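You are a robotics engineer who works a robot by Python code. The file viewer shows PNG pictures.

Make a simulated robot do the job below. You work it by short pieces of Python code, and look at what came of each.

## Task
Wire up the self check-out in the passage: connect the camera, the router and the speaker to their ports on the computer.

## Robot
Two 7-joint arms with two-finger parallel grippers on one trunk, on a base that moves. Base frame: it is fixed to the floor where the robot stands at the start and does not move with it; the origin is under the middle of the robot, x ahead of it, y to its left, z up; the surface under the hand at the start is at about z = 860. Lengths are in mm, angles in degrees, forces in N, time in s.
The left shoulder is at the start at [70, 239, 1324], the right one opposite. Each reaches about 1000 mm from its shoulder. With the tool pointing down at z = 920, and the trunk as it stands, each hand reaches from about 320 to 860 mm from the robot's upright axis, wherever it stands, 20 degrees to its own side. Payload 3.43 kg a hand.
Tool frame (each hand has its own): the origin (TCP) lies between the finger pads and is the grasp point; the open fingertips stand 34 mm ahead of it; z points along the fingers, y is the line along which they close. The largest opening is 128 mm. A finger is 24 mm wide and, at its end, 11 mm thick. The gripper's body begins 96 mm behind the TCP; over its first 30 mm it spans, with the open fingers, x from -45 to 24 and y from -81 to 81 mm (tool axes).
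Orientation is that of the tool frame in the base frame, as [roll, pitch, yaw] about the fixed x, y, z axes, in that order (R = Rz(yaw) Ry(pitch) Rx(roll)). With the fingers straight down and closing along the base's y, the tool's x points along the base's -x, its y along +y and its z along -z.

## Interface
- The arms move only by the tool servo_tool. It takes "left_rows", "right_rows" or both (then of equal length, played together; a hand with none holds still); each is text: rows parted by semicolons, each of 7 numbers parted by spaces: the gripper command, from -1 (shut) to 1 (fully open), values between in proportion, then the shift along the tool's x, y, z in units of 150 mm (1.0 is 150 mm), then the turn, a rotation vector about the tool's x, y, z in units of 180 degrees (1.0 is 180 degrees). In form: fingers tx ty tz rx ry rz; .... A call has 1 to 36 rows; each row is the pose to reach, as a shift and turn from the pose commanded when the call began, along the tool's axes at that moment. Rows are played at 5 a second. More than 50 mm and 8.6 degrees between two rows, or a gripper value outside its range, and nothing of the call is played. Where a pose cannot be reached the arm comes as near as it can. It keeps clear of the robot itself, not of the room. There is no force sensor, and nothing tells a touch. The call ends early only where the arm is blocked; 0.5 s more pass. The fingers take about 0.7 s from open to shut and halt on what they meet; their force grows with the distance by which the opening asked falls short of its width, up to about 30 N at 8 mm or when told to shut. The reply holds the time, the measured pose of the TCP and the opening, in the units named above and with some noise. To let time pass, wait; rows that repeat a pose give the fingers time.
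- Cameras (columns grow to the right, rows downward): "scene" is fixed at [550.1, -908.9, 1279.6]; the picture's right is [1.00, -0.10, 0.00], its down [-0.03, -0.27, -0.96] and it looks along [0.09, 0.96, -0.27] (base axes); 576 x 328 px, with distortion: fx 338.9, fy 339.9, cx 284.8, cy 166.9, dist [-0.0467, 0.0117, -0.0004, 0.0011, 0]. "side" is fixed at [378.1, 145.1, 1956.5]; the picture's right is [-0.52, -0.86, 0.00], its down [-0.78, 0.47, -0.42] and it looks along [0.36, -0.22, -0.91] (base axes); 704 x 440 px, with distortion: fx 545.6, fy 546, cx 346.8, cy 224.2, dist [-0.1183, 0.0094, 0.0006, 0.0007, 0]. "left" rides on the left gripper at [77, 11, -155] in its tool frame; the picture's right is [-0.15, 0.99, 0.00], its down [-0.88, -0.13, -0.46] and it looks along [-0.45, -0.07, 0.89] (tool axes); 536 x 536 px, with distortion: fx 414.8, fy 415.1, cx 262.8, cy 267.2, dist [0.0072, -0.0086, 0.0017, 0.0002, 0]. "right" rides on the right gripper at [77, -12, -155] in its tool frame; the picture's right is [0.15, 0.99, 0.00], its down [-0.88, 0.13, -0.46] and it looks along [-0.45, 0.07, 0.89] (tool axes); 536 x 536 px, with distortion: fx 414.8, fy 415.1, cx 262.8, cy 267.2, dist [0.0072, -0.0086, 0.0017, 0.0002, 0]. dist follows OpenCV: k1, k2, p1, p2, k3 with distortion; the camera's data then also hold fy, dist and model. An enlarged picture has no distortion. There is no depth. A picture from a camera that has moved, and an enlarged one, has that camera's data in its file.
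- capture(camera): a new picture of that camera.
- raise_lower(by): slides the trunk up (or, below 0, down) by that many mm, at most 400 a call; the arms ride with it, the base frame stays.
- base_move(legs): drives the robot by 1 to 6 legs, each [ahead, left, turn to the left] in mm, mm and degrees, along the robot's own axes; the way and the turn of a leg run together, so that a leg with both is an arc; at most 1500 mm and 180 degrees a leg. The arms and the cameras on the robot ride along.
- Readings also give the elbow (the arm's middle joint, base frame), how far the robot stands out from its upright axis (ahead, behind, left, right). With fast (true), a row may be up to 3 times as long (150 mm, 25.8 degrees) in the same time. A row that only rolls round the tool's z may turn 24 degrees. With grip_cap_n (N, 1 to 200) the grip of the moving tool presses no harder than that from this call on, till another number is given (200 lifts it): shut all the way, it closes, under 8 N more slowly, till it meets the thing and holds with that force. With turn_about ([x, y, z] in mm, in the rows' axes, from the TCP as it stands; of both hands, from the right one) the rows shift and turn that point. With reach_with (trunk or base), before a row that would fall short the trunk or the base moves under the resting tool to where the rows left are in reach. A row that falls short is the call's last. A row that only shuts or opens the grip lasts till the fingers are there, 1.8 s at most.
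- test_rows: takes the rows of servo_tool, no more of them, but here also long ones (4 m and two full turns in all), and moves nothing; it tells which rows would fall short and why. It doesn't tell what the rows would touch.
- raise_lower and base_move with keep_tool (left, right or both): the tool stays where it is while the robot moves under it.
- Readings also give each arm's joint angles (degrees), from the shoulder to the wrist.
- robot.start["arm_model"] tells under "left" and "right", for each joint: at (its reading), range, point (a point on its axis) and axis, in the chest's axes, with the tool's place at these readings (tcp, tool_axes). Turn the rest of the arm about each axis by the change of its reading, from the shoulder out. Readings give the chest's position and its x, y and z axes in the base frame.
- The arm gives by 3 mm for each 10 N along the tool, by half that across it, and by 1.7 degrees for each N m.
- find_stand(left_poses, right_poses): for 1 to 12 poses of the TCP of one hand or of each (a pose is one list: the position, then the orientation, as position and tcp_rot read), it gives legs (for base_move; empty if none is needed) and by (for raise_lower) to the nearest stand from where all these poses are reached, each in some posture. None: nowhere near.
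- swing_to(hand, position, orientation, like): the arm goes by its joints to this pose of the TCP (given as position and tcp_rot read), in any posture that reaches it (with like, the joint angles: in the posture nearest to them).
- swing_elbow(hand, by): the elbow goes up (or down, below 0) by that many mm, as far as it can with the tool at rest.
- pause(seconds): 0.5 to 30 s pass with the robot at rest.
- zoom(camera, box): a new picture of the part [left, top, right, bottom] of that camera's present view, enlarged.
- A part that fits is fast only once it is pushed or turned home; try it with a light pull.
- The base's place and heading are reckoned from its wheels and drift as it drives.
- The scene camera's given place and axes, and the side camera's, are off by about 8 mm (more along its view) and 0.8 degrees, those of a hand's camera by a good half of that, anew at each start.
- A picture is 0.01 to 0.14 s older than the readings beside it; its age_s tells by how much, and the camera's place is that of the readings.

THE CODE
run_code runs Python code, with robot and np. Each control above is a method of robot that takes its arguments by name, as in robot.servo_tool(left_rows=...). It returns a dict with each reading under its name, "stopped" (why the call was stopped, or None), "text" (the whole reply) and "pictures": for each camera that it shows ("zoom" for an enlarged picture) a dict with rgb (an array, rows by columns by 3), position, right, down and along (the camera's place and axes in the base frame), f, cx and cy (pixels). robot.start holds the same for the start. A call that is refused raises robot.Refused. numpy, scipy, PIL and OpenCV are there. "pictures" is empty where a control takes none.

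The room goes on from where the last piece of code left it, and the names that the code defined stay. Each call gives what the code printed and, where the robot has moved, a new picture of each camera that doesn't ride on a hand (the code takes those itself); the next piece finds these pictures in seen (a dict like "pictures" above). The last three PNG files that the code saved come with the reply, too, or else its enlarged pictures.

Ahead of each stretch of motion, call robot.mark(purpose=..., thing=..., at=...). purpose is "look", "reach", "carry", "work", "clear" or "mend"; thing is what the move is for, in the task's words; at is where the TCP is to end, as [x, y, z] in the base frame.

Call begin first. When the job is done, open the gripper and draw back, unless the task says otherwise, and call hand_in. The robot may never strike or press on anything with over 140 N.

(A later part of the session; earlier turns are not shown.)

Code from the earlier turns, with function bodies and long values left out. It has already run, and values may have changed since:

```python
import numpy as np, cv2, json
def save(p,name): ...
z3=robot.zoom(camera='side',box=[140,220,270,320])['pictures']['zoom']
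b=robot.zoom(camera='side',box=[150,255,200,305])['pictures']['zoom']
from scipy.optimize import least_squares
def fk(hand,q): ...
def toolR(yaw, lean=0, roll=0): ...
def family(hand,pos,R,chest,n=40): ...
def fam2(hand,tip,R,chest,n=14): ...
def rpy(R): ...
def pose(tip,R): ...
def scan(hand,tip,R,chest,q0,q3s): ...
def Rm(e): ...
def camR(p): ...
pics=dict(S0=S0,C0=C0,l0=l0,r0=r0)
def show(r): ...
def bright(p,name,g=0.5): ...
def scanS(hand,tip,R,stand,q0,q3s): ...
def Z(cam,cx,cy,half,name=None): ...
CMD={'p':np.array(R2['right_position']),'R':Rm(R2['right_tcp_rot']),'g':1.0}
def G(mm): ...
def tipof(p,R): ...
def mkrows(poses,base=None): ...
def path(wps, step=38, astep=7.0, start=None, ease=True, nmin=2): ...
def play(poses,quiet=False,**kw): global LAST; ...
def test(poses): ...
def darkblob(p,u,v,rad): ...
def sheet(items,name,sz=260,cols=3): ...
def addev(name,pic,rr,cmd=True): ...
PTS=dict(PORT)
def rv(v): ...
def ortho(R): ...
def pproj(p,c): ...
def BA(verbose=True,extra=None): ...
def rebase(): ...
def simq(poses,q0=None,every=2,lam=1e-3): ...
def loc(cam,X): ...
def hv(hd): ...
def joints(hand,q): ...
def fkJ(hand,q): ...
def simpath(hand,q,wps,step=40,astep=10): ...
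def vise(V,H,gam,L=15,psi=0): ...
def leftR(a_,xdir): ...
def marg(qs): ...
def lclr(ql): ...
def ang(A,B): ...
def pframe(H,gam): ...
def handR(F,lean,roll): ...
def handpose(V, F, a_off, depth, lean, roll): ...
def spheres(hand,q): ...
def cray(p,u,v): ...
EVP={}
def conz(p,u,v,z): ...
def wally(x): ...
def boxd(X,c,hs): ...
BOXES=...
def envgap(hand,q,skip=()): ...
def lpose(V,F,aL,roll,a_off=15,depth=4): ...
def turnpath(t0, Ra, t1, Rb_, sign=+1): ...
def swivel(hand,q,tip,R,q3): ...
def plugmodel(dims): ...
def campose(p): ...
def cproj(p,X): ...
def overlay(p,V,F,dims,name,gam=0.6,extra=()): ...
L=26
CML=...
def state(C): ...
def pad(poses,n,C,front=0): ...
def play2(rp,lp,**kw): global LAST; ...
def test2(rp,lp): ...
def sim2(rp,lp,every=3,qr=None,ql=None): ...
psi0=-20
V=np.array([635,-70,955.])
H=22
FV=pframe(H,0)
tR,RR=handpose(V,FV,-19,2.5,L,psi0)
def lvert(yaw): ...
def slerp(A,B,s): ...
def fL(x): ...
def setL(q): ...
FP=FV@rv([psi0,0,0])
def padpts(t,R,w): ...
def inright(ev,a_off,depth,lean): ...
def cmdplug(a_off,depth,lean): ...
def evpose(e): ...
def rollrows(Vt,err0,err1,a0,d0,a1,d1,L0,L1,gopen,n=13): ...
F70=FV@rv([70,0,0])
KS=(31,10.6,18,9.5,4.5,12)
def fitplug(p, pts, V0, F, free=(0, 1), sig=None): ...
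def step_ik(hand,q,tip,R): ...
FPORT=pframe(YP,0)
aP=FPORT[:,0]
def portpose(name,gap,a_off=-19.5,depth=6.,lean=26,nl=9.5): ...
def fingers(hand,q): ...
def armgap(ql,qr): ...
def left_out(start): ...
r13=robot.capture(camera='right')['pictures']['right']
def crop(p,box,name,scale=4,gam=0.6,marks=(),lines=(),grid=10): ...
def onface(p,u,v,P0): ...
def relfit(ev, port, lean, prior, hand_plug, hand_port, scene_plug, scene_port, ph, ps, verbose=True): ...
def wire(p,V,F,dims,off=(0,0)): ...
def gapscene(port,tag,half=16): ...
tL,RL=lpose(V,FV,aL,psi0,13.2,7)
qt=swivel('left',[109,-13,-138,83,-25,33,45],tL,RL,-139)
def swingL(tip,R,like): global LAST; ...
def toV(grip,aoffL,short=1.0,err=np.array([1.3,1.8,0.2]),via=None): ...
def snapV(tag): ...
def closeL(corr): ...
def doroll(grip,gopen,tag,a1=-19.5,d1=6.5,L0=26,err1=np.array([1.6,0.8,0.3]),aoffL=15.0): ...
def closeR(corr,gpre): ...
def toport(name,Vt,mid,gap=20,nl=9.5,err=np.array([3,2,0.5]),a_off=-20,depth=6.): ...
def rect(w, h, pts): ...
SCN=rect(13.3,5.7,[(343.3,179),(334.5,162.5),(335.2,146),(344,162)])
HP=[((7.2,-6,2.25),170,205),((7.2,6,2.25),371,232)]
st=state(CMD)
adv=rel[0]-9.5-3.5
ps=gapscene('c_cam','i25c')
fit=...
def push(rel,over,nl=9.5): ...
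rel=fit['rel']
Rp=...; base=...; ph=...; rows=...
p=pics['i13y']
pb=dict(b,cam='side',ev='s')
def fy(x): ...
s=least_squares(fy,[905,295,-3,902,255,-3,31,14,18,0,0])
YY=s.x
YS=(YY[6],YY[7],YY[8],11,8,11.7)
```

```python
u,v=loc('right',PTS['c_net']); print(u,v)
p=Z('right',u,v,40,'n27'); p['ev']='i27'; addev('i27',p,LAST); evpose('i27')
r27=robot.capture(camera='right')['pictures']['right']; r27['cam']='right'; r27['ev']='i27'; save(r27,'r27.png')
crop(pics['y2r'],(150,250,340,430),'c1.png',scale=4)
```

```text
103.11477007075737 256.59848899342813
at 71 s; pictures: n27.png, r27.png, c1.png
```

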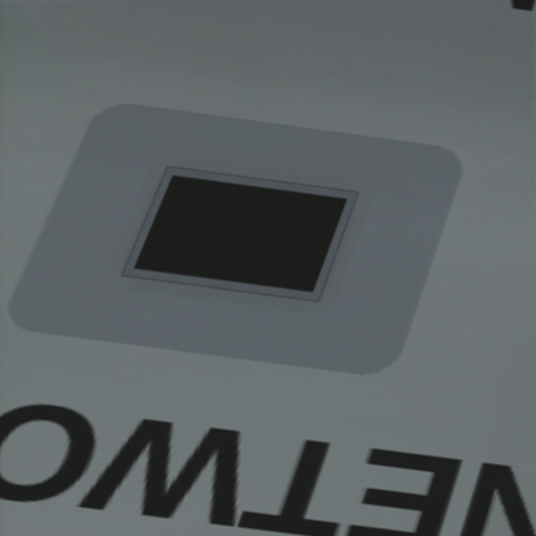

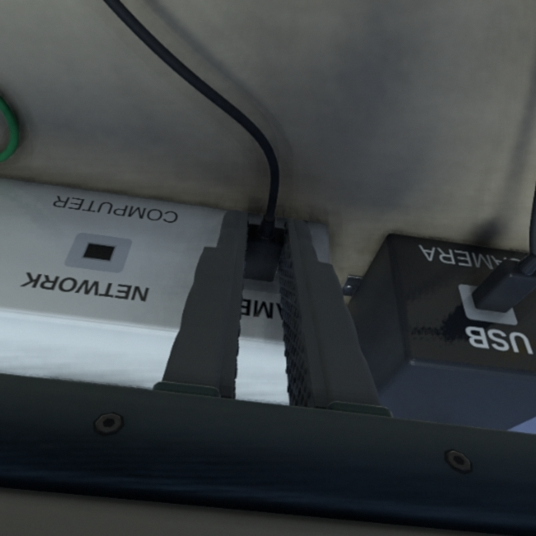

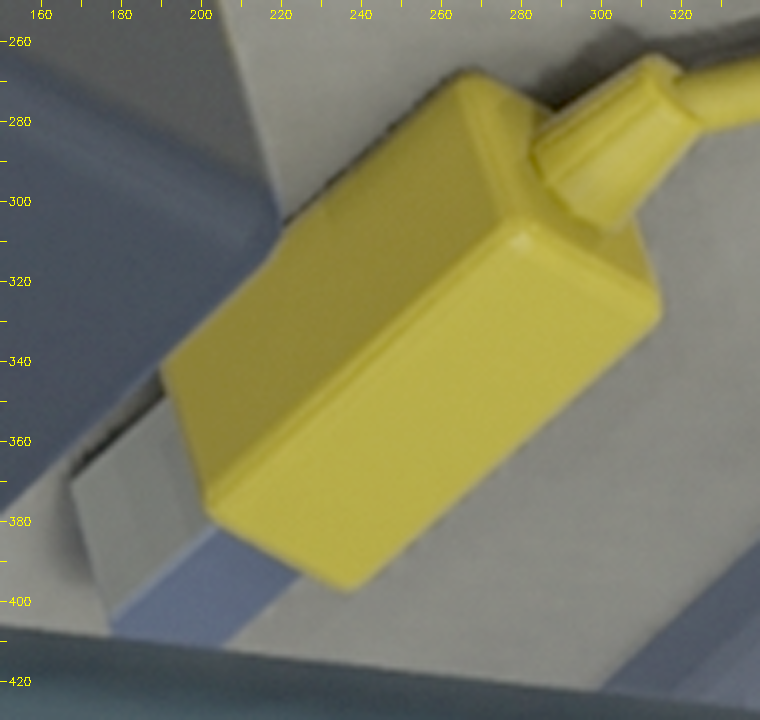

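```python
p=pics['n27']; P0=PTS['c_cam']+0
X=np.array([FPORT.T@(onface(p,u,v,fit['P'])-fit['P']) for u,v in [(173,175),(347,198),(313,292),(133,268)]]); print('LAN hole',X.mean(0),X[1]-X[0],X[3]-X[0])
PTS['c_net']=fit['P']+FPORT@X.mean(0); print(PTS['c_net'],fit['P'])
p=pics['y2r']; p['ev']='e2'
Fy=pframe(YY[2],0); Vy=np.array([YY[0],YY[1],858.7])
def fy2(x):
    Wb,Tb,nw,nt,nl=x[:5]
    return np.concatenate([cproj(p,Vy+Fy@np.array(m_))+x[5:7]-(u,v) for m_,u,v in [((-32,-Tb/2,Wb),279,303),((-32,Tb/2,Wb),317,327),((-32,-Tb/2,0),266,265),((0,-Tb/2,Wb),199,378),((0,Tb/2,Wb),237,400),((0,-Tb/2,0),188,340),
        ((nl,-nt/2,Wb/2+nw/2),177,405),((nl,-nt/2,Wb/2-nw/2),167,371)]]+[[(nt-8)*3]])
s=least_squares(fy2,[16,14,11.7,8,10,0,0]); print(s.x,s.fun)
BOXES['head']=([748,180,1362],[50,40,22])
Y1=np.array([YY[0],YY[1],866.6]); Y2=np.array([YY[3],YY[4],866.6]); FY1=pframe(YY[2],0); FY2=pframe(YY[5],0)
ql=np.array(LAST['left_joint angles'],float)
def corners(t,R):
    # rail, camera, and finger corners
    P_=[(x,y,z) for x in (-45,24) for y in (-75,75) for z in (-96,-126)]+[(x,y,z) for x in (70,105) for y in (-35,15) for z in (-150,-190)]
    return np.array([t-34*R[:,2]+R@np.array(x) for x in P_])
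for nm,Vy_,F_,rolls in (('Y2',Y2,FY2,(0,6,10)),('Y1',Y1,FY1,(15,20,25))):
    for ro in rolls:
        for L_ in (26,32):
            t,R=handpose(Vy_,F_,-19,0.5,L_,ro); qs,e_,d_=simpath('right',np.array(LAST['right_joint angles'],float),[state(CMD)[:2],(t,R)])
            C=corners(t,R); print(nm,ro,L_,qs[-1].round(0),round(e_,1),envgap('right',qs[-1],('table',)),'rail-wall',(wally(C[:,0])-C[:,1]).min().round(0),'rail-pole',boxd(C,*BOXES['pole']).min().round(0),'cambase',boxd(C,*BOXES['cambase']).min().round(0),'gap',round(armgap(ql,qs[-1])))
```

```text
LAN hole [ -0.   -80.83  -1.82] [ 0.   13.16 -0.05] [ 0.   -0.09  9.13]
[816.49 -30.37 903.03] [820.93  50.33 904.86]
[13.86 13.42 11.97  8.24 11.41  3.2   3.86] [-0.4   1.29  0.45 -1.39  0.23  0.4  -0.61  0.46  0.02 -0.84 -0.64 -0.94  0.09  0.61  0.87  0.42  0.72]
Y2 0 26 [  72.  -24.  -47.    2. -164.   58. -119.] 16.2 (13, 'wall') rail-wall 5.0 rail-pole 49.0 cambase 49.0 gap -39
Y2 0 32 [  69.  -18.  -80.   17. -144.   63. -107.] 7.1 (8, 'wall') rail-wall 5.0 rail-pole 63.0 cambase 51.0 gap -4
Y2 6 26 [  70.  -15.  -74.   17. -138.   60. -112.] 0.1 (17, 'wall') rail-wall 17.0 rail-pole 49.0 cambase 43.0 gap 1
Y2 6 32 [  68.  -11.  -78.   30. -146.   64. -101.] 0.1 (15, 'wall') rail-wall 16.0 rail-pole 63.0 cambase 47.0 gap 30
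Y2 10 26 [  68.   -9.  -74.   31. -139.   62. -105.] 0.1 (24, 'cambase') rail-wall 25.0 rail-pole 49.0 cambase 39.0 gap 40
Y2 10 32 [  66.   -7.  -77.   38. -147.   63.  -97.] 0.2 (21, 'cambase') rail-wall 23.0 rail-pole 63.0 cambase 44.0 gap 54
Y1 15 26 [  71.  -20.  -70.    7. -135.   48. -116.] 2.3 (1, 'wall') rail-wall -4.0 rail-pole 47.0 cambase 33.0 gap -19
Y1 15 32 [  67.  -13.  -75.   25. -146.   54. -100.] 0.1 (-3, 'wall') rail-wall -6.0 rail-pole 61.0 cambase 40.0 gap 22
Y1 20 26 [  67.   -9.  -71.   29. -139.   52. -105.] 0.1 (10, 'cambase') rail-wall 7.0 rail-pole 47.0 cambase 30.0 gap 40
Y1 20 32 [  65.   -8.  -74.   35. -148.   53.  -95.] 0.2 (8, 'cambase') rail-wall 4.0 rail-pole 61.0 cambase 32.0 gap 53
Y1 25 26 [  64.   -5.  -70.   37. -140.   51. -101.] 0.2 (2, 'cambase') rail-wall 18.0 rail-pole 47.0 cambase 24.0 gap 69
Y1 25 32 [  63.   -4.  -73.   42. -150.   51.  -91.] 0.1 (1, 'cambase') rail-wall 14.0 rail-pole 61.0 cambase 22.0 gap 77
at 71 s; pictures: none, as the robot has not moved
```

```python
pz=dict(z3,cam='side',ev='s')
print('base corner bottom',conz(pz,365,302,858.7),conz(pics['y2r'],148,67,858.7),'other',conz(pz,549,214,858.7),conz(r27,388,235,858.7))
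print('base corner top',onface(pz,325,250,PTS['camera']),onface(pics['y2r'],221,310,PTS['camera']))
r13['cam']='right'; r13['ev']='i13'
print('table corner',conz(r13,413,359,858.7),'edge',conz(r13,536,240,858.7),conz(pics['i13y'],536,428,858.7),conz(pics['i13y'],430,536,858.7))
o1,d1=cray(r13,423,420); print('room corner ray',o1+d1*(979-o1[0])/d1[0])
s2=Z('side',285,268,45,'g27s')
print([loc('side',x) for x in corners(tipof(*EVP['i27']),EVP['i27'][1])])
t,R=EVP['i27']
overlay(s2,Vy,Fy,KS,'o1.png',extra=[t+R@np.array([x,y,z]) for x in (-45,24) for y in (-70,70) for z in (-96,-126)])
```

```text
base corner bottom [834.19 224.08 858.7 ] [833.82 224.77 858.7 ] other [828.64 127.04 858.7 ] [829.53 127.73 858.7 ]
base corner top [831.32 223.14 942.16] [831.27 222.17 945.34]
table corner [975.97 333.17 858.7 ] edge [802.8  343.38 858.7 ] [925.37 333.95 858.7 ] [963.45 332.35 858.7 ]
room corner ray [979.   334.65 913.17]
[array([315.67, 220.01]), array([318.01, 219.52]), array([242.1 , 254.83]), array([242.25, 255.4 ]), array([331.24, 253.35]), array([334.04, 253.86]), array([258.37, 288.82]), array([259.02, 290.41]), array([327.28, 287.47]), array([331.1 , 289.63]), array([301.92, 300.09]), array([304.7, 302.8]), array([335.6 , 305.11]), array([339.77, 307.99]), array([310.4 , 317.83]), array([313.53, 321.28])]
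at 71 s; pictures: g27s.png, o1.png
```

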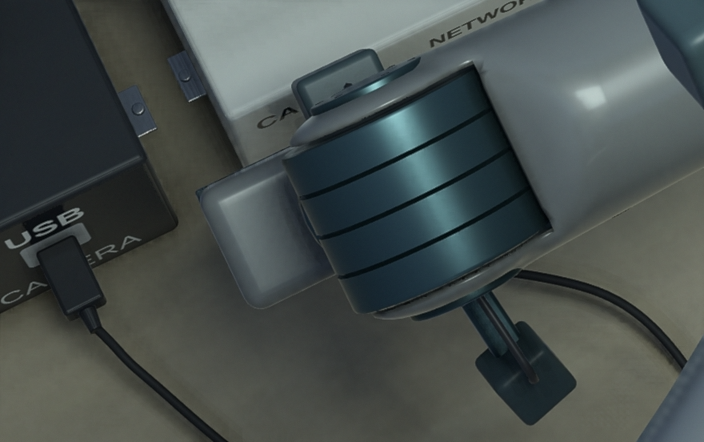

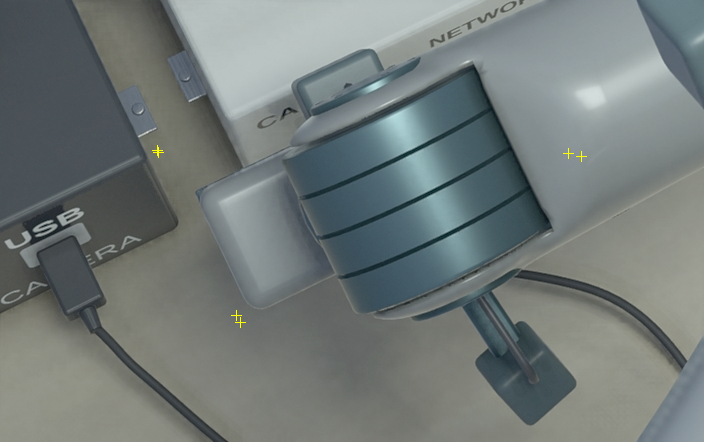

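```python
BOXES['cambase']=([892,172.5,901],[61,48.7,43])
def wally(x): return 364-0.0565*(x-430)
qr=np.array(LAST['right_joint angles'],float); ql=np.array(LAST['left_joint angles'],float)
for tip in [(478,8,1262),(460,15,1320),(440,20,1330),(430,10,1310)]:
    out=[]
    for q3 in (-122,-115,-108):
        q=swivel('left',ql,np.array(tip,float),lvert(198),q3); out.append((q[:2].round(0).tolist(),joints('left',q)[3].round(0).tolist(),envgap('left',q)))
    print(tip,out)
for L_ in (38,42,46):
    t,R=handpose(Y2+[0,1,0],FY2,-25+12*np.cos(np.radians(L_)),6.3-12*np.sin(np.radians(L_)),L_,0)
    qs,e_,d_=simpath('right',qr,[state(CMD)[:2],(t+[-60,-20,60],R),(t,R)])
    print(L_,t,qs[-1].round(0),round(e_,1),joints('right',qs[-1])[[3,5]].round(0).tolist(),[round(armgap(swivel('left',ql,np.array(tip,float),lvert(198),-115),qs[-1])) for tip in [(478,8,1262),(460,15,1320)]])
    test([(t+[-60,-20,60],R,0),(t,R,0),(t+[6,3,0],R,0)])
```

```text
(478, 8, 1262) [([152.0, 1.0], [275.0, 225.0, 1695.0], (65, 'wall')), ([146.0, 5.0], [301.0, 261.0, 1671.0], (28, 'wall')), ([139.0, 7.0], [326.0, 289.0, 1643.0], (-3, 'wall'))]
(460, 15, 1320) [([159.0, 4.0], [229.0, 227.0, 1717.0], (65, 'wall')), ([153.0, 7.0], [255.0, 261.0, 1698.0], (30, 'wall')), ([147.0, 9.0], [281.0, 289.0, 1675.0], (0, 'wall'))]
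(440, 20, 1330) [([161.0, 5.0], [207.0, 231.0, 1724.0], (63, 'wall')), ([155.0, 9.0], [233.0, 266.0, 1707.0], (27, 'wall')), ([149.0, 11.0], [260.0, 294.0, 1685.0], (-3, 'wall'))]
(430, 10, 1310) [([162.0, 4.0], [208.0, 219.0, 1726.0], (74, 'wall')), ([155.0, 7.0], [236.0, 256.0, 1708.0], (36, 'wall')), ([149.0, 10.0], [265.0, 286.0, 1685.0], (4, 'wall'))]
38 [885.73 257.09 867.69] [  69.  -21.  -81.   11. -149.   59. -104.] 0.3 [[513.0, 24.0, 1187.0], [720.0, 270.0, 1080.0]] [-12, 39]
3 right hand would fall short: row 2, 3 (row 2: the arm is stretched; short by 4.0 mm and 0.0 degrees; the last pose is in reach with the trunk moved by -50.0 mm; with reach_with the robot looks for a place from which the rows are in reach)
42 [885.19 257.13 868.33] [  67.  -17.  -84.   22. -154.   63.  -96.] 0.1 [[530.0, 0.0, 1170.0], [705.0, 271.0, 1069.0]] [8, 60]
3 right hand would fall short: row 3 (row 3: joint 2 at its end (1 is at the shoulder); short by 5.0 mm and 0.0 degrees; the last pose is in reach with the trunk moved by -50.0 mm; with reach_with the robot looks for a place from which the rows are in reach)
46 [884.61 257.18 868.93] [  66.  -16.  -86.   26. -158.   65.  -91.] 0.1 [[532.0, -7.0, 1161.0], [691.0, 273.0, 1056.0]] [17, 69]
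3 every row is in reach
at 71 s; pictures: scene, side
```

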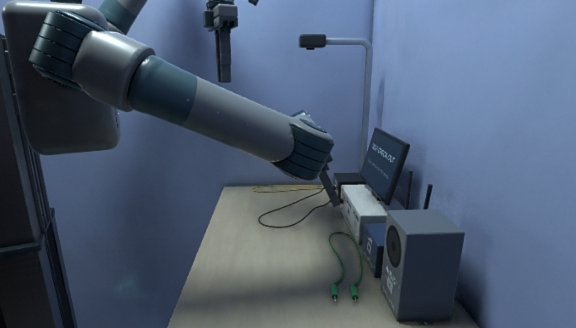

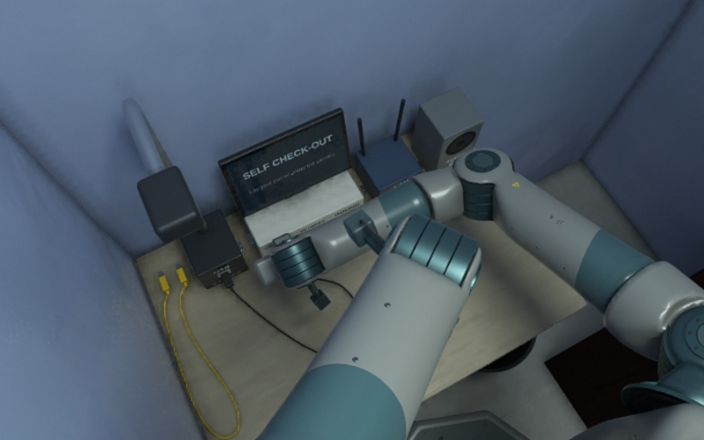

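```python
LY=45
gy=(-25+12*np.cos(np.radians(LY)),6.3-12*np.sin(np.radians(LY)))
ty,Ry=handpose(Y2+[0,1,0],FY2,*gy,LY,0); print(ty,gy)
st=state(CMD)
hovY=(ty+FY2@np.array([-68,-3,30]),handR(FY2,LY,4),G(23))
rp=path([(st[0]-34*st[1][:,2]-8*aP,st[1],G(30)),(np.array([768,130,945]),toolR(-3,34,4),G(26)),(np.array([788,225,930]),toolR(-4,42,6),G(23)),(hovY[0]+[-8,-9,7],handR(FY2,LY,5),G(23))],step=34,astep=6,start=(st[0],st[1],G(30)))
rp+=[(hovY[0]+[-3,-3,2],handR(FY2,LY,4.4),G(23)),hovY]
sim2(rp,pad([],len(rp),CML),every=2); test(rp+[(ty,Ry,G(22))])
print([round((wally(corners(t,R)[:,0])-corners(t,R)[:,1]).min()+8) for t,R,g in rp])
```

```text
[884.76 257.17 868.79] (np.float64(-16.51471862576143), np.float64(-2.1852813742385697))
0 R [  64   24  -78   96 -140   95  -88] (111, 'screen') L [ 146    4 -115  113  -37   61   76] (29, 'wall') gap 137 dq 3.0 1.0 err 0.0 0.1
2 R [  65   20  -78   98 -144   98  -84] (121, 'head') L [ 146    4 -115  113  -37   61   76] (29, 'wall') gap 110 dq 4.0 0.0 err 0.0 0.1
4 R [  66   11  -81   90 -151   96  -80] (114, 'wall') L [ 146    4 -115  113  -37   61   76] (29, 'wall') gap 105 dq 5.0 0.0 err 0.0 0.1
6 R [  66    2  -84   76 -157   90  -79] (51, 'wall') L [ 146    4 -115  113  -37   61   76] (29, 'wall') gap 98 dq 7.0 0.0 err 0.0 0.1
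8 R [  65   -4  -86   63 -160   85  -79] (21, 'wall') L [ 146    4 -115  113  -37   61   76] (29, 'wall') gap 73 dq 5.0 0.0 err 0.0 0.1
10 R [  65   -6  -86   57 -160   82  -81] (9, 'wall') L [ 146    4 -115  113  -37   61   76] (29, 'wall') gap 60 dq 2.0 0.0 err 0.1 0.1
min [np.float64(60.48200774279536), (9, 'wall'), (29, 'wall')]
12 every row is in reach
[226, 224, 195, 157, 123, 88, 59, 38, 29, 22, 18]
at 71 s; pictures: scene, side
```

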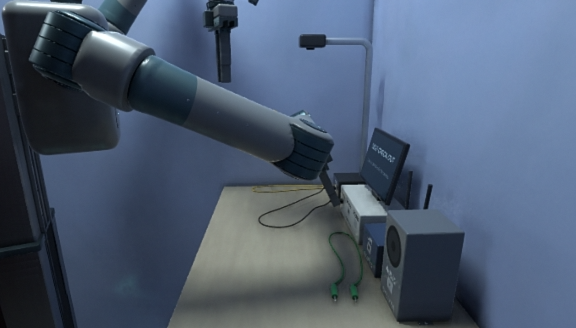

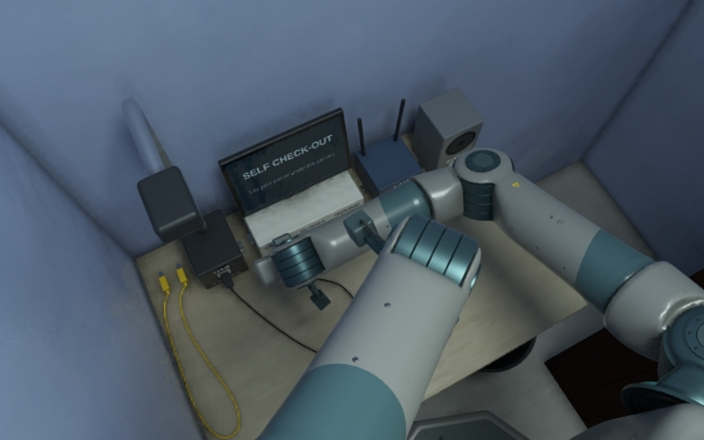

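```python
robot.mark(purpose='clear',thing="camera lead: second black USB plug, seated in the computer's CAMERA port",at=list(CMD['p']-34*st[1][:,2]))
r=play([(st[0],st[1],G(30))])
robot.mark(purpose='reach',thing='router lead: first yellow LAN plug',at=list(ty-34*Ry[:,2]))
r=play(rp)
r28=robot.capture(camera='right')['pictures']['right']; r28['cam']='right'; r28['ev']='e28'; save(r28,'r28.png'); addev('e28',r28,LAST); evpose('e28'); print(EVP['e28'][0]-CMD['p'])
u,v=cproj(r28,Y2-16*FY2[:,0]); print(u,v)
p=Z('right',u,v,55,'y28'); p['ev']='e28'
YS=(32,14,15.5,13.5,8,12)
overlay(p,Y2,FY2,YS,'o1.png')
s2=Z('side',190,300,55,'y28s')
```

```text
t 72.0 rows 1 stopped None tip [798.18  51.71 898.49] err [1.2  1.09 0.55] [ 0.1   0.19 -0.11] w 30.3
   q [63.3, 23.5, -78.0, 93.2, -140.4, 92.3, -89.3] elbow [636.9, -284.6, 1145.7] chest [97.6, -85.4, 1323.6]
t 75.7 rows 11 stopped None tip [819.96 258.29 899.88] err [ 3.16 -1.17  1.03] [ 0.09 -0.15 -0.28] w 22.9
   q [73.1, -6.0, -101.8, 59.4, -146.5, 79.0, -71.3] elbow [594.3, -60.0, 1195.3] chest [97.7, -83.8, 1323.2]
[ 1.57 -1.17  0.47]
259.54199052221554 228.47350496419435
at 76 s; pictures: scene, side, y28.png, o1.png, y28s.png
```

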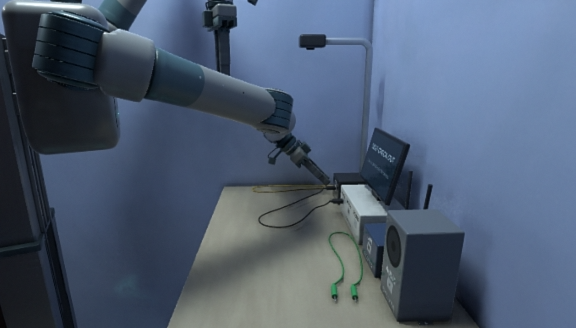

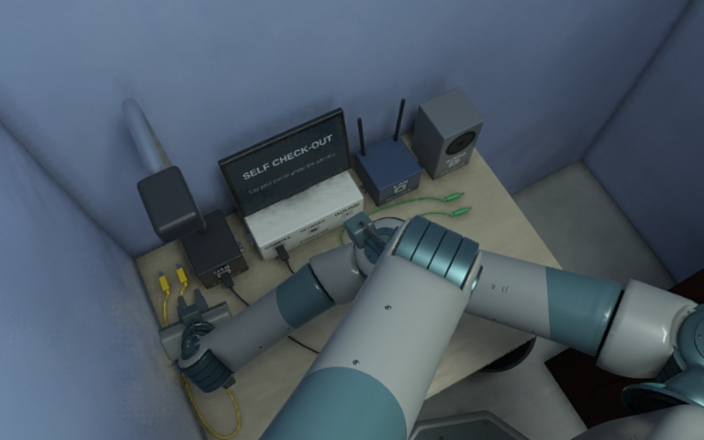

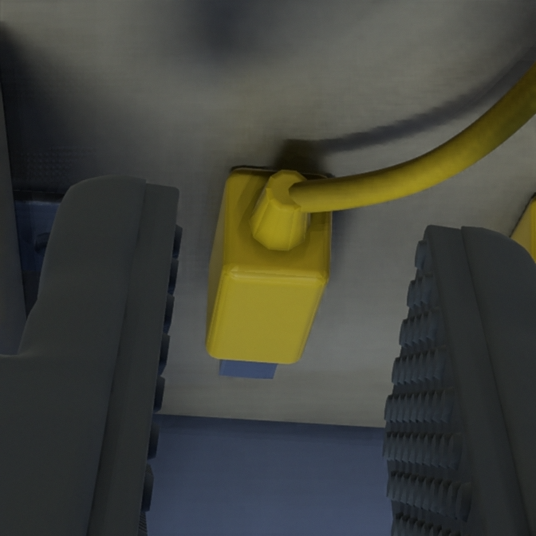

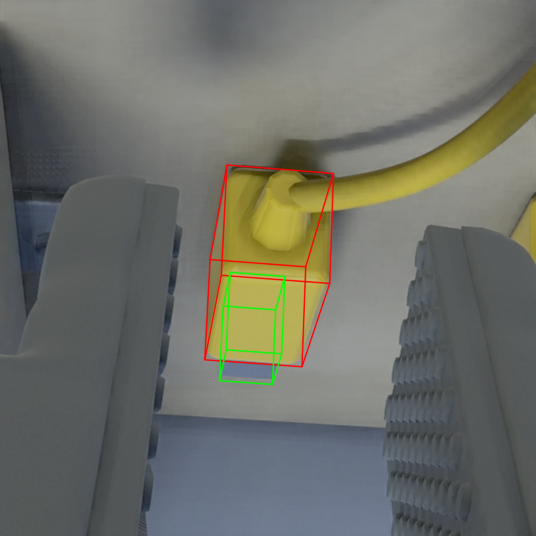

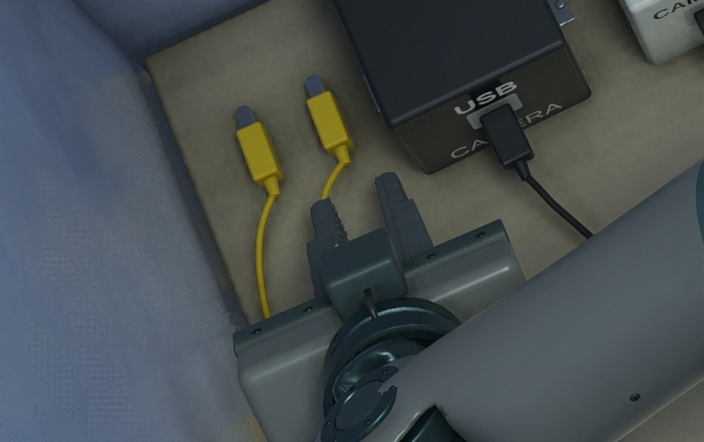

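```python
print(conz(pb,494,78,860.5),conz(pb,528,157,860.5),conz(pb,507,76,860.5))
print('other tab',[conz(pz,u,v,860.5) for u,v in [(497,93),(515,87),(531,128),(513,135)]])
print('tab in hand cam',conz(pics['y28'],18,200,860.5),conz(pics['y28'],62,204,860.5))
print('finger outer corners',[ty+Ry@np.array([x,-22,0]) for x in (12,-12)])
```

```text
[903.81 230.91 860.5 ] [880.46 232.22 860.5 ] [902.63 227.93 860.5 ]
other tab [array([899.36, 120.54, 860.5 ]), array([897.62, 111.3 , 860.5 ]), array([873.44, 114.31, 860.5 ]), array([874.71, 123.72, 860.5 ])]
tab in hand cam [879.25 222.33 860.5 ] [879.91 228.21 860.5 ]
finger outer corners [array([874.56, 235.91, 860.3 ]), array([891.48, 234.57, 877.27])]
at 76 s; pictures: none, as the robot has not moved
```

```python
tg=ty-np.array([1.2,0.2,-0.2])
rp=path([(tg+FY2@np.array([-36,-0.3,20]),handR(FY2,LY,1),G(22)),(tg+FY2@np.array([-10,0,8]),Ry,G(22)),(tg,Ry,G(22))],step=14,astep=3)
test(rp)
r=play(rp+[(tg,Ry,-1.)])
p=Z('right',262,250,60,'y29'); p['ev']='e29'; addev('e29',p,LAST); evpose('e29'); print(EVP['e29'][0]-CMD['p'],'grip',FY2.T@(tipof(*EVP['e29'])-Y2))
overlay(p,Y2,FY2,YS,'o1.png')
s2=Z('side',185,285,40,'y29s')
```

```text
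7 every row is in reach
t 78.8 rows 8 stopped None tip [886.29 257.44 870.57] err [2.81 0.43 1.67] [ 0.09  0.19 -0.  ] w 13.0
   q [70.4, -14.5, -102.2, 30.1, -142.5, 64.5, -86.6] elbow [548.5, -10.9, 1182.3] chest [97.7, -83.6, 1323.2]
[2.62 0.5  0.57] grip [-15.26   1.45   2.9 ]
at 79 s; pictures: scene, side, y29.png, o1.png, y29s.png
```

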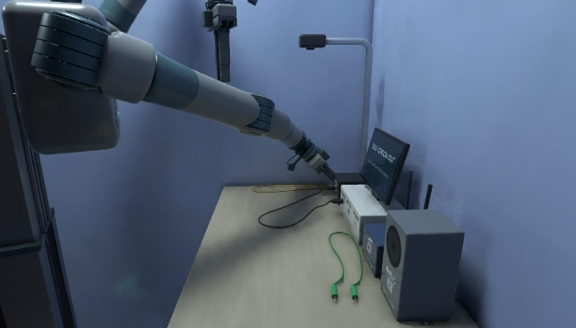

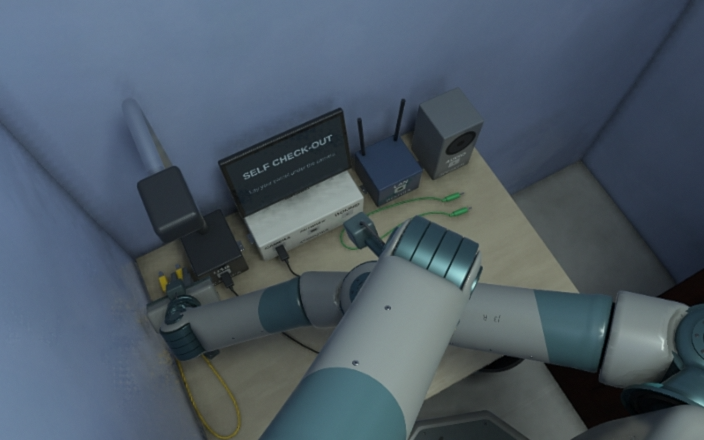

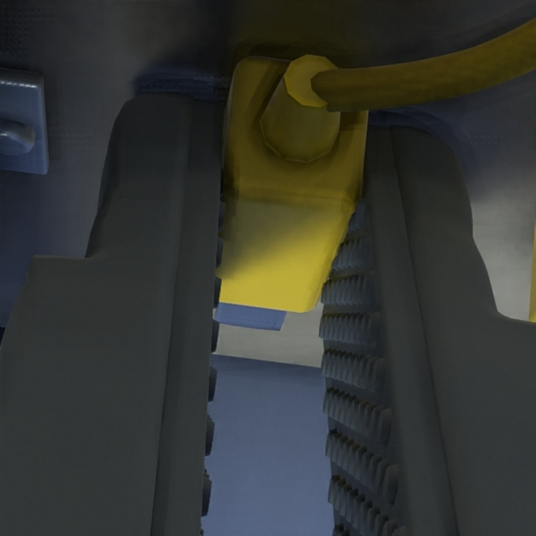

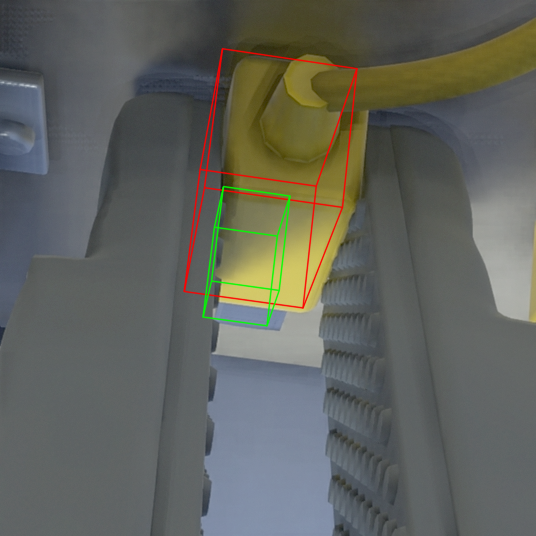

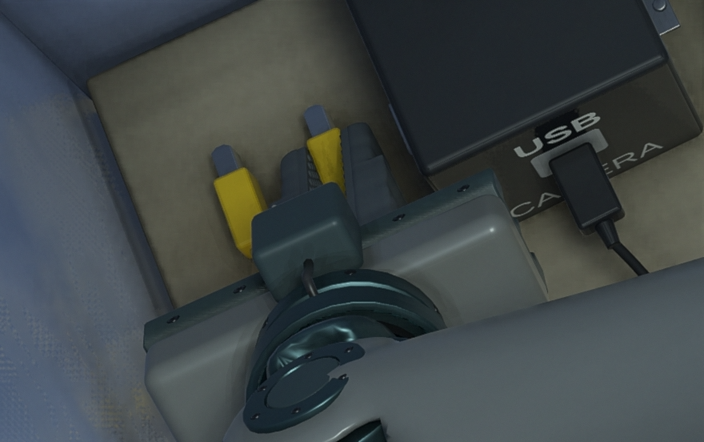

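```python
FV0=pframe(H,0); FP0=FV0@rv([psi0,0,0])
def setV(pitch):
    global FP,FV,F70
    FP=FP0@rv([0,pitch,0]); FV=FP@rv([-psi0,0,0]); F70=FV@rv([70,0,0])
setV(19)
gripY=(-15.3,-2.9); aoffY=17.0
Vt=tL-FP@np.array([aoffY+0.8,0,-7]); err=np.array([1.0,1.0,0.2])
tV,RV=handpose(Vt,FV,*gripY,LY,psi0); print(ang(RV,RR))
st=state(CMD)
sby=(np.array([610,-112,912.]),toolR(30,27,-2),-1.)
rp=path([(st[0]+FY2@np.array([-14,0,16]),Ry,-1.),(st[0]+FY2@np.array([-70,-3,52]),handR(FY2,44,3),-1.),(np.array([765,195,965]),toolR(0,40,5),-1.),(np.array([685,40,965]),toolR(12,32,3),-1.),sby],step=30,astep=6)
qr_,_=sim2(rp,pad([],len(rp),CML),every=2); test(rp)
print([round((wally(corners(t,R)[:,0])-corners(t,R)[:,1]).min()+8) for t,R,g in rp[:8]])
ql0=np.array(LAST['left_joint angles'],float)
print([round(armgap(ql0+(qt-ql0)*s,qr_)) for s in np.linspace(0,1,9)])
t2,R2_=handpose(Vt-[0,0,6],FV,gripY[0]-24,gripY[1],LY,-14)
rp2=path([(t2-err,R2_,-1.),(tV-err,RV,-1.)],start=sby,step=16,astep=5)
qr_,_=sim2(rp2,[(tL,RL,0)]*len(rp2),every=2,qr=qr_,ql=qt)
rp3=rollrows(Vt,err,err,*gripY,-20,7.5,LY,L,G(33))
qr_,_=sim2(rp3,[(tL,RL,0)]*len(rp3),every=2,qr=qr_,ql=qt)
```

```text
1.0590896078771242e-14
0 R [  71  -13 -102   35 -143   67  -85] (0, 'wall') L [ 146    4 -115  113  -38   61   76] (29, 'wall') gap 11 dq 5.0 1.0 err 0.0 0.1
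2 R [  75   -7 -101   56 -143   78  -75] (6, 'wall') L [ 146    4 -115  113  -38   61   76] (29, 'wall') gap 31 dq 10.0 0.0 err 0.1 0.1
4 R [  78    0 -100   75 -142   85  -71] (38, 'wall') L [ 146    4 -115  113  -38   61   76] (29, 'wall') gap 67 dq 11.0 0.0 err 0.0 0.1
6 R [  79    9  -99   92 -140   88  -69] (99, 'wall') L [ 146    4 -115  113  -38   61   76] (29, 'wall') gap 78 dq 7.0 0.0 err 0.0 0.1
8 R [  80   17  -99  105 -139   89  -69] (141, 'head') L [ 146    4 -115  113  -38   61   76] (29, 'wall') gap 63 dq 6.0 0.0 err 0.0 0.1
10 R [  80   25 -100  116 -138   89  -70] (165, 'head') L [ 146    4 -115  113  -38   61   76] (29, 'wall') gap 32 dq 5.0 0.0 err 0.0 0.1
12 R [  80   32 -102  126 -138   88  -73] (182, 'speaker') L [ 146    4 -115  113  -38   61   76] (29, 'wall') gap 20 dq 5.0 0.0 err 0.0 0.1
14 R [  80   39 -105  133 -140   85  -77] (185, 'speaker') L [ 146    4 -115  113  -38   61   76] (29, 'wall') gap 45 dq 4.0 0.0 err 0.0 0.1
16 R [  78   46 -110  139 -145   82  -83] (188, 'speaker') L [ 146    4 -115  113  -38   61   76] (29, 'wall') gap 93 dq 4.0 0.0 err 0.0 0.1
18 R [  77   50 -113  141 -149   79  -87] (196, 'speaker') L [ 146    4 -115  113  -38   61   76] (29, 'wall') gap 125 dq 1.0 0.0 err 0.3 0.1
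min [np.float64(10.703340347422326), (0, 'wall'), (29, 'wall')]
19 every row is in reach
[11, 13, 16, 23, 48, 81, 110, 136]
[127, 98, 74, 61, 61, 59, 60, 77, 73]
0 R [  78   48 -112  142 -146   84  -84] (191, 'speaker') L [ 107  -12 -139   82  -23   34   43] (66, 'head') gap 69 dq 5.0 0.0 err 0.0 0.0
2 R [  81   39 -108  143 -137   97  -77] (188, 'speaker') L [ 107  -12 -139   82  -23   34   43] (66, 'head') gap 61 dq 6.0 0.0 err 0.0 0.0
4 R [  82   31 -107  140 -130  106  -72] (186, 'speaker') L [ 107  -12 -139   82  -23   34   43] (66, 'head') gap 54 dq 4.0 0.0 err 0.0 0.0
6 R [  83   29 -108  136 -129  106  -77] (190, 'back') L [ 107  -12 -139   82  -23   34   43] (66, 'head') gap 33 dq 2.0 0.0 err 0.1 0.0
min [np.float64(33.14048823382397), (186, 'speaker'), (66, 'head')]
0 R [  83   31 -107  136 -129  103  -76] (191, 'back') L [ 107  -12 -139   82  -23   34   43] (66, 'head') gap 31 dq 3.0 0.0 err 0.0 0.0
2 R [  81   41 -102  138 -130   91  -75] (193, 'speaker') L [ 107  -12 -139   82  -23   34   43] (66, 'head') gap 24 dq 6.0 0.0 err 0.0 0.0
4 R [  77   51  -98  139 -130   77  -75] (204, 'speaker') L [ 107  -12 -139   82  -23   34   43] (66, 'head') gap 20 dq 8.0 0.0 err 0.0 0.0
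6 R [  72   60  -95  137 -130   59  -76] (175, 'wardrobe') L [ 107  -12 -139   82  -23   34   43] (66, 'head') gap 17 dq 9.0 0.0 err 0.0 0.0
8 R [  67   68  -94  134 -128   39  -78] (140, 'wardrobe') L [ 107  -12 -139   82  -23   34   43] (66, 'head') gap 29 dq 10.0 0.0 err 0.0 0.0
10 R [  62   72  -95  129 -123   18  -82] (113, 'wardrobe') L [ 107  -12 -139   82  -23   34   43] (66, 'head') gap 51 dq 11.0 0.0 err 0.1 0.0
12 R [  72   71 -114  125 -111   -3  -92] (120, 'wardrobe') L [ 107  -12 -139   82  -23   34   43] (66, 'head') gap 70 dq 12.0 0.0 err 0.0 0.0
min [np.float64(16.226768162013087), (111, 'wardrobe'), (66, 'head')]
at 79 s; pictures: scene, side
```

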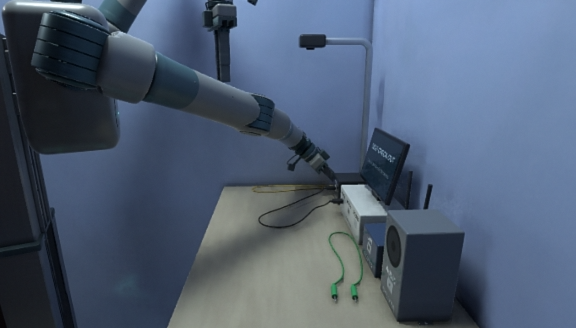

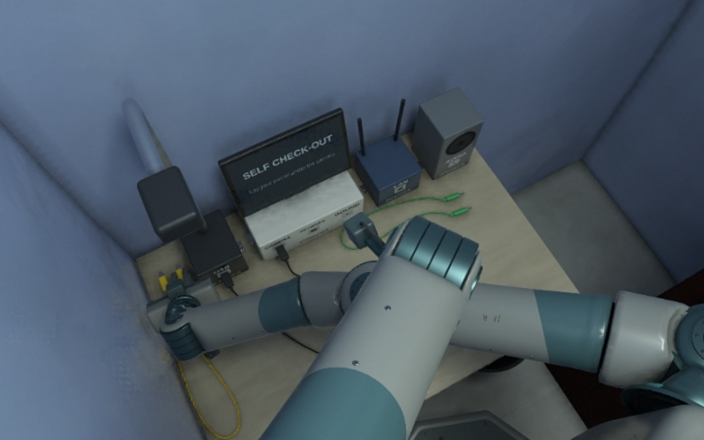

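```python
robot.mark(purpose='carry',thing='router lead: first yellow LAN plug to the left hand, to be turned flat',at=list(tV-34*RV[:,2]))
r=play(rp)
p=Z('right',262,250,60,'y30'); p['ev']='e30'
s=Z('scene',290,205,45,'y30c')
```

```text
t 84.0 rows 19 stopped None tip [ 611.26 -110.77  911.47] err [ 1.4   1.2  -0.48] [ 0.17  0.31 -0.26] w 13.0
   q [76.3, 50.4, -112.1, 141.3, -149.2, 79.7, -86.7] elbow [625.2, -464.7, 1244.7] chest [97.5, -86.1, 1325.6]
at 84 s; pictures: scene, side, y30.png, y30c.png
```

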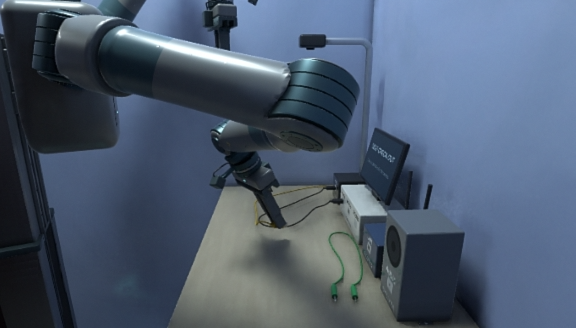

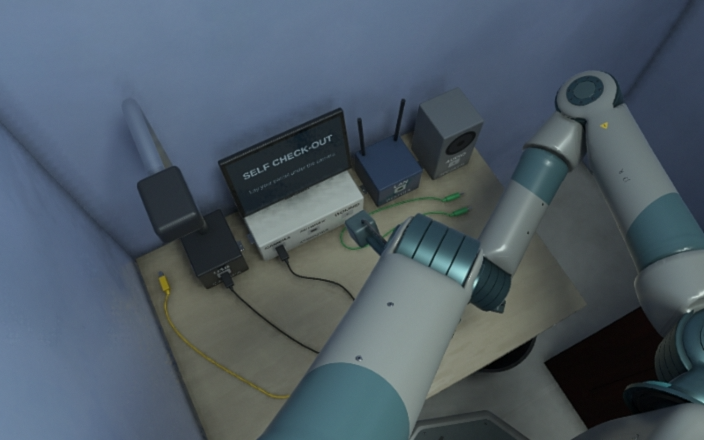

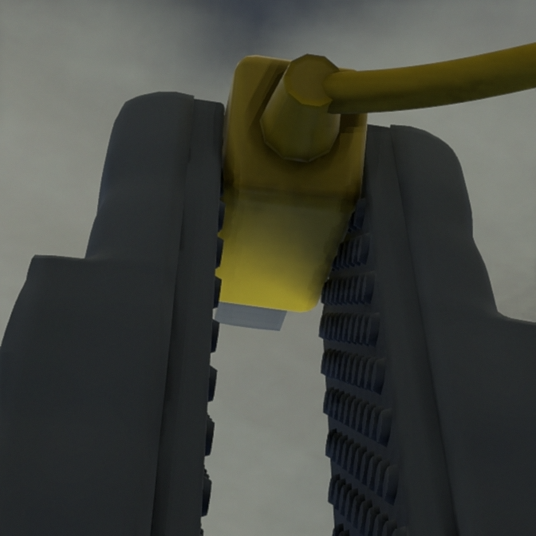

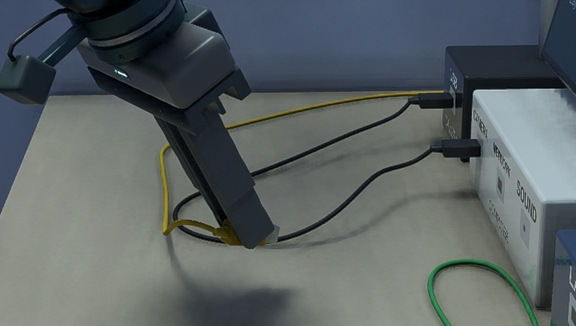

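```python
robot.mark(purpose='reach',thing='router lead: left hand to take the nose of the first yellow LAN plug',at=list(tL-34*RL[:,2]))
r=swingL(tL,RL,qt)
def toV2(grip,Lg,aoff,err=np.array([1.0,1.2,0.2])):
    tl=(tipof(np.array(LAST['left_position']),Rm(LAST['left_tcp_rot']))+state(CML)[0])/2
    Vt=tl-FP@np.array([aoff,0,-7])
    t,R=handpose(Vt,FV,*grip,Lg,psi0); t2,R2_=handpose(Vt-[0,0,6],FV,grip[0]-24,grip[1],Lg,-14)
    return Vt,[(t2-err,R2_,-1.),(t-err,R,-1.)]
Vt,wp=toV2(gripY,LY,aoffY+0.3)
rp=path(wp,step=16,astep=5); test(rp)
robot.mark(purpose='carry',thing='router lead: first yellow LAN plug to the left hand, to be turned flat',at=list(wp[-1][0]-34*wp[-1][1][:,2]))
r=play(rp)
p,q,s,s2=snapV('v31')
Vp,Fp=inright('v31',*gripY,LY); print('left tips in plug frame',Fp.T@(tipof(*q['tool'])-Vp))
overlay(q,Vp,Fp,YS,'o1.png',extra=padpts(*q['tool'],26.6)); save(s,'o2.png'); overlay(s2,Vp,Fp,YS,'o3.png',extra=padpts(*q['tool'],26.6))
```

```text
swing t 86.6 stopped None tip [648.62 -68.96 948.58] err [ 0.57 -1.62  0.13] [-0.12  0.1  -0.12] w 26.4 q [107.4, -11.2, -138.0, 83.0, -24.7, 33.6, 45.0] elbow [485.0, 214.7, 1421.6] chest [96.9, -85.5, 1322.5] right [597.7, -117.8, 941.8] 13.0
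7 every row is in reach
t 88.8 rows 7 stopped None tip [620.9  -74.33 966.77] err [ 1.71 -0.99 -0.29] [-0.11  0.08  0.11] w 13.0
   q [88.5, 27.2, -114.2, 136.4, -127.0, 101.9, -72.0] elbow [674.7, -293.0, 1298.2] chest [97.3, -85.2, 1323.6]
right ev-cmd [ 0.95 -0.74 -0.14]
left ev-cmd [ 0.08 -0.96 -0.03]
left tips in plug frame [17.48  1.55 -6.06]
at 89 s; pictures: scene, side, o1.png, o2.png, o3.png
```

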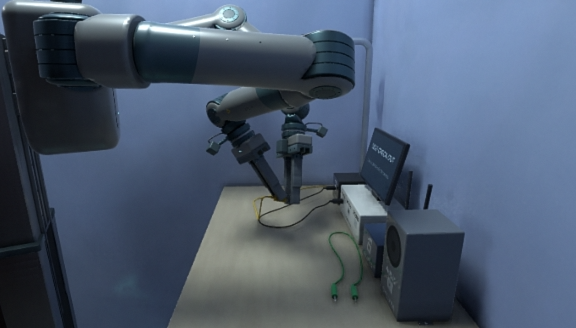

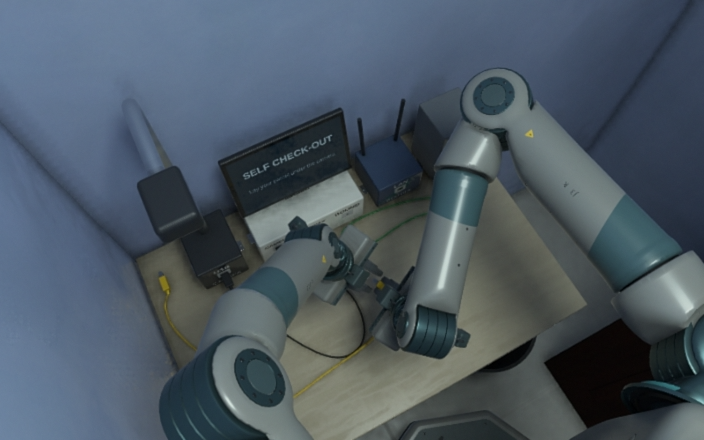

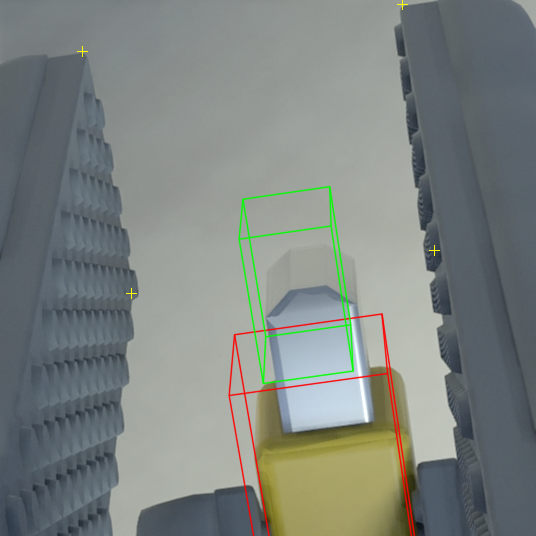

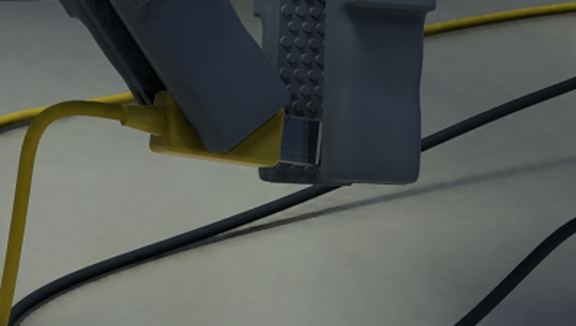

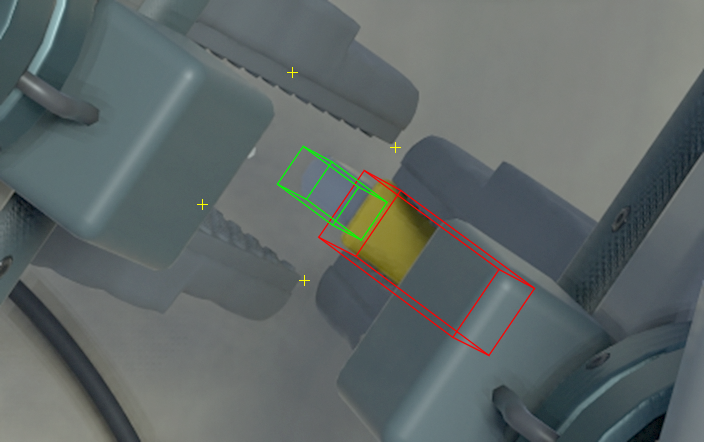

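```python
q=pics['v31l']; s=pics['v31c']
crop(s,(130,70,380,200),'c1.png',scale=4,marks=[cproj(s,X) for X in padpts(*q['tool'],26.6)])
```

```text
at 89 s; pictures: c1.png
```

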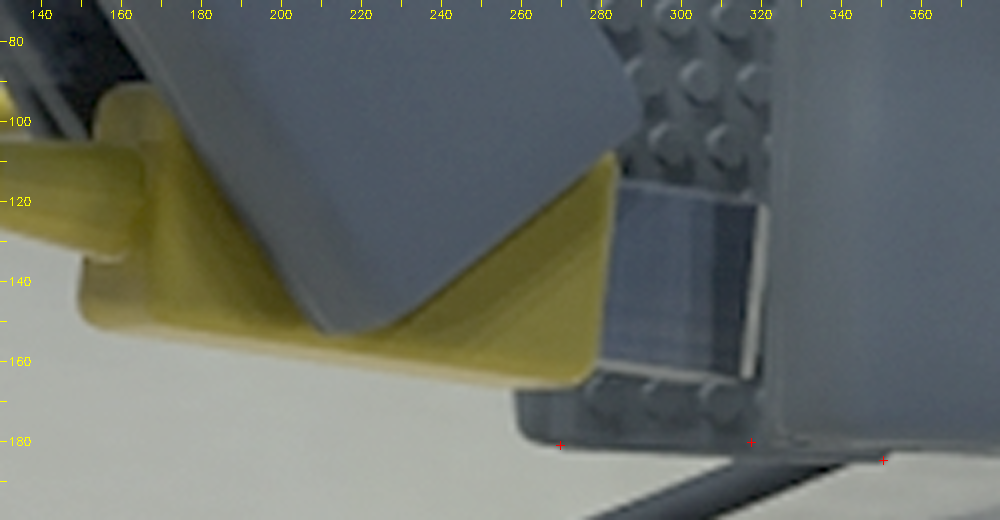

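```python
s2=pics['v31s']; p=pics['v31r']
def fy3(x):
    V_=Vp+Fp@x[:3]; F_=Fp@rv([0,x[3],0]); nl,nt,nw,Lb=x[4:8]; off=x[8:10]
    r=[(off-[3,0])/1.5,[x[3]/1.5,(nt-8)/.5,(nw-12)/.5]]
    for m_,u,v in [((0,nt/2,nw/2),282,433),((0,-nt/2,nw/2),374,420),((nl,nt/2,nw/2),266,319),((nl,-nt/2,nw/2),355,304)]: r.append((cproj(q,V_+F_@np.array(m_))-(u,v))/2)
    for m_,u,v in [((nl,-nt/2,nw/2),319,120.5),((nl,-nt/2,-nw/2),315.5,164),((0,-7,-7.5),279.5,166),((-Lb,-7,-7.5),167,150.5)]: r.append((cproj(s,V_+F_@np.array(m_))+off-(u,v))/1.2)
    return np.concatenate(r)
sol=least_squares(fy3,[-4.8,-1.5,0,0,11,8,12,32,3,0]); print(sol.x,sol.fun)
Vy31=Vp+Fp@sol.x[:3]
print('left tips in plug frame',Fp.T@(tipof(*q['tool'])-Vy31),'right tips',Fp.T@(tipof(*EVP['v31'])-Vy31))
```

```text
[-4.06 -1.2   2.04 -2.05 11.07  7.99 11.56 32.35  1.86 -0.75] [-0.76 -0.5  -1.37 -0.02 -0.87  0.76  0.12 -0.3   0.45 -0.97 -0.6   0.43  0.43  0.16  0.06 -0.77  0.73  1.16 -0.01  0.05 -0.39]
left tips in plug frame [21.54  2.75 -8.09] right tips [-11.24   1.2    0.86]
at 89 s; pictures: none, as the robot has not moved
```

```python
gripY=(-11.3,-0.9); YS=(32.3,14,15.3,13.4,8,11.7); YF=(32.3,15.3,14,13.4,11.7,8)
robot.mark(purpose='work',thing='router lead: turn the first yellow LAN plug flat between the hands',at=list(handpose(Vt,FV,-20,7.5,L,70)[0]-34*handR(FV,L,70)[:,2]))
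def closeL(corr,g=(20,18)):
    st=state(CMD); sl=state(CML); t1=st[0]+FP@np.array(corr)
    return play2([(t1,st[1],-1.)]*3,[(sl[0],sl[1],G(g[0])),(sl[0],sl[1],G(g[1])),(sl[0],sl[1],-1.)])
r=closeL([3.5,2.2,-0.5],g=(23,21))
s2=Z('side',*loc('side',V),20,'v32s'); s=Z('scene',*loc('scene',V),16,'v32c')
def rollrows(Vt,err0,err1,a0,d0,a1,d1,L0,L1,gopen,n=13):
    v=np.ones(n); v[0]=.5; v[-1]=.45; u=np.cumsum(v)/v.sum(); out=[]
    for s in u:
        sa=min(1,s*2.5); sl=np.clip((s-.25)/.75,0,1)
        t,R=handpose(Vt,FV,a0+(a1-a0)*sa,d0+(d1-d0)*s,L0+(L1-L0)*sl,psi0+90*s); out.append((t-(err0+(err1-err0)*s),R,gopen))
    return out
LHIST=[LAST]
Vt,rp=doroll(gripY,33,'',a1=-20.5,d1=7.5,L0=LY,aoffL=17.9,err1=np.array([1.3,0,-0.2]))
sim2(rp,pad([],len(rp),CML),every=3); test(rp)
```

```text
t 90.0 rows 3 stopped None
  right tip [623.32 -69.28 965.57] err [1.76 1.43 0.78] [0.02 0.04 0.05] w 13.0
     q [88.3, 27.0, -114.2, 135.7, -127.2, 101.5, -72.4] elbow [673.0, -288.7, 1298.4]
  left tip [649.67 -66.67 949.09] err [1.67 0.68 0.63] [-0.15  0.2  -0.12] w 6.9
     q [107.4, -11.3, -138.1, 82.9, -24.7, 33.6, 45.1] elbow [481.2, 213.8, 1425.4]
Vt [634.5  -68.21 960.79] cmd err [2.7  0.07 0.24]
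0 R [  88   27 -114  135 -127  101  -73] (188, 'back') L [ 107  -11 -138   82  -25   34   45] (64, 'wall') gap 29 dq 1.0 1.0 err 0.1 0.0
3 R [  86   39 -111  140 -135   90  -68] (195, 'back') L [ 107  -11 -138   82  -25   34   45] (64, 'wall') gap 33 dq 5.0 0.0 err 0.0 0.0
6 R [  81   54 -105  141 -137   68  -67] (204, 'wardrobe') L [ 107  -11 -138   82  -25   34   45] (64, 'wall') gap 26 dq 9.0 0.0 err 0.0 0.0
9 R [  74   67 -103  136 -136   38  -69] (148, 'wardrobe') L [ 107  -11 -138   82  -25   34   45] (64, 'wall') gap 31 dq 10.0 0.0 err 0.0 0.0
12 R [  68   72 -108  127 -131    4  -73] (116, 'wardrobe') L [ 107  -11 -138   82  -25   34   45] (64, 'wall') gap 63 dq 12.0 0.0 err 0.1 0.0
13 R [  69   71 -110  125 -130   -1  -74] (117, 'wardrobe') L [ 107  -11 -138   82  -25   34   45] (64, 'wall') gap 69 dq 6.0 0.0 err 0.0 0.0
min [np.float64(24.15641353299128), (116, 'wardrobe'), (64, 'wall')]
14 every row is in reach
at 90 s; pictures: scene, side, v32s.png, v32c.png
```

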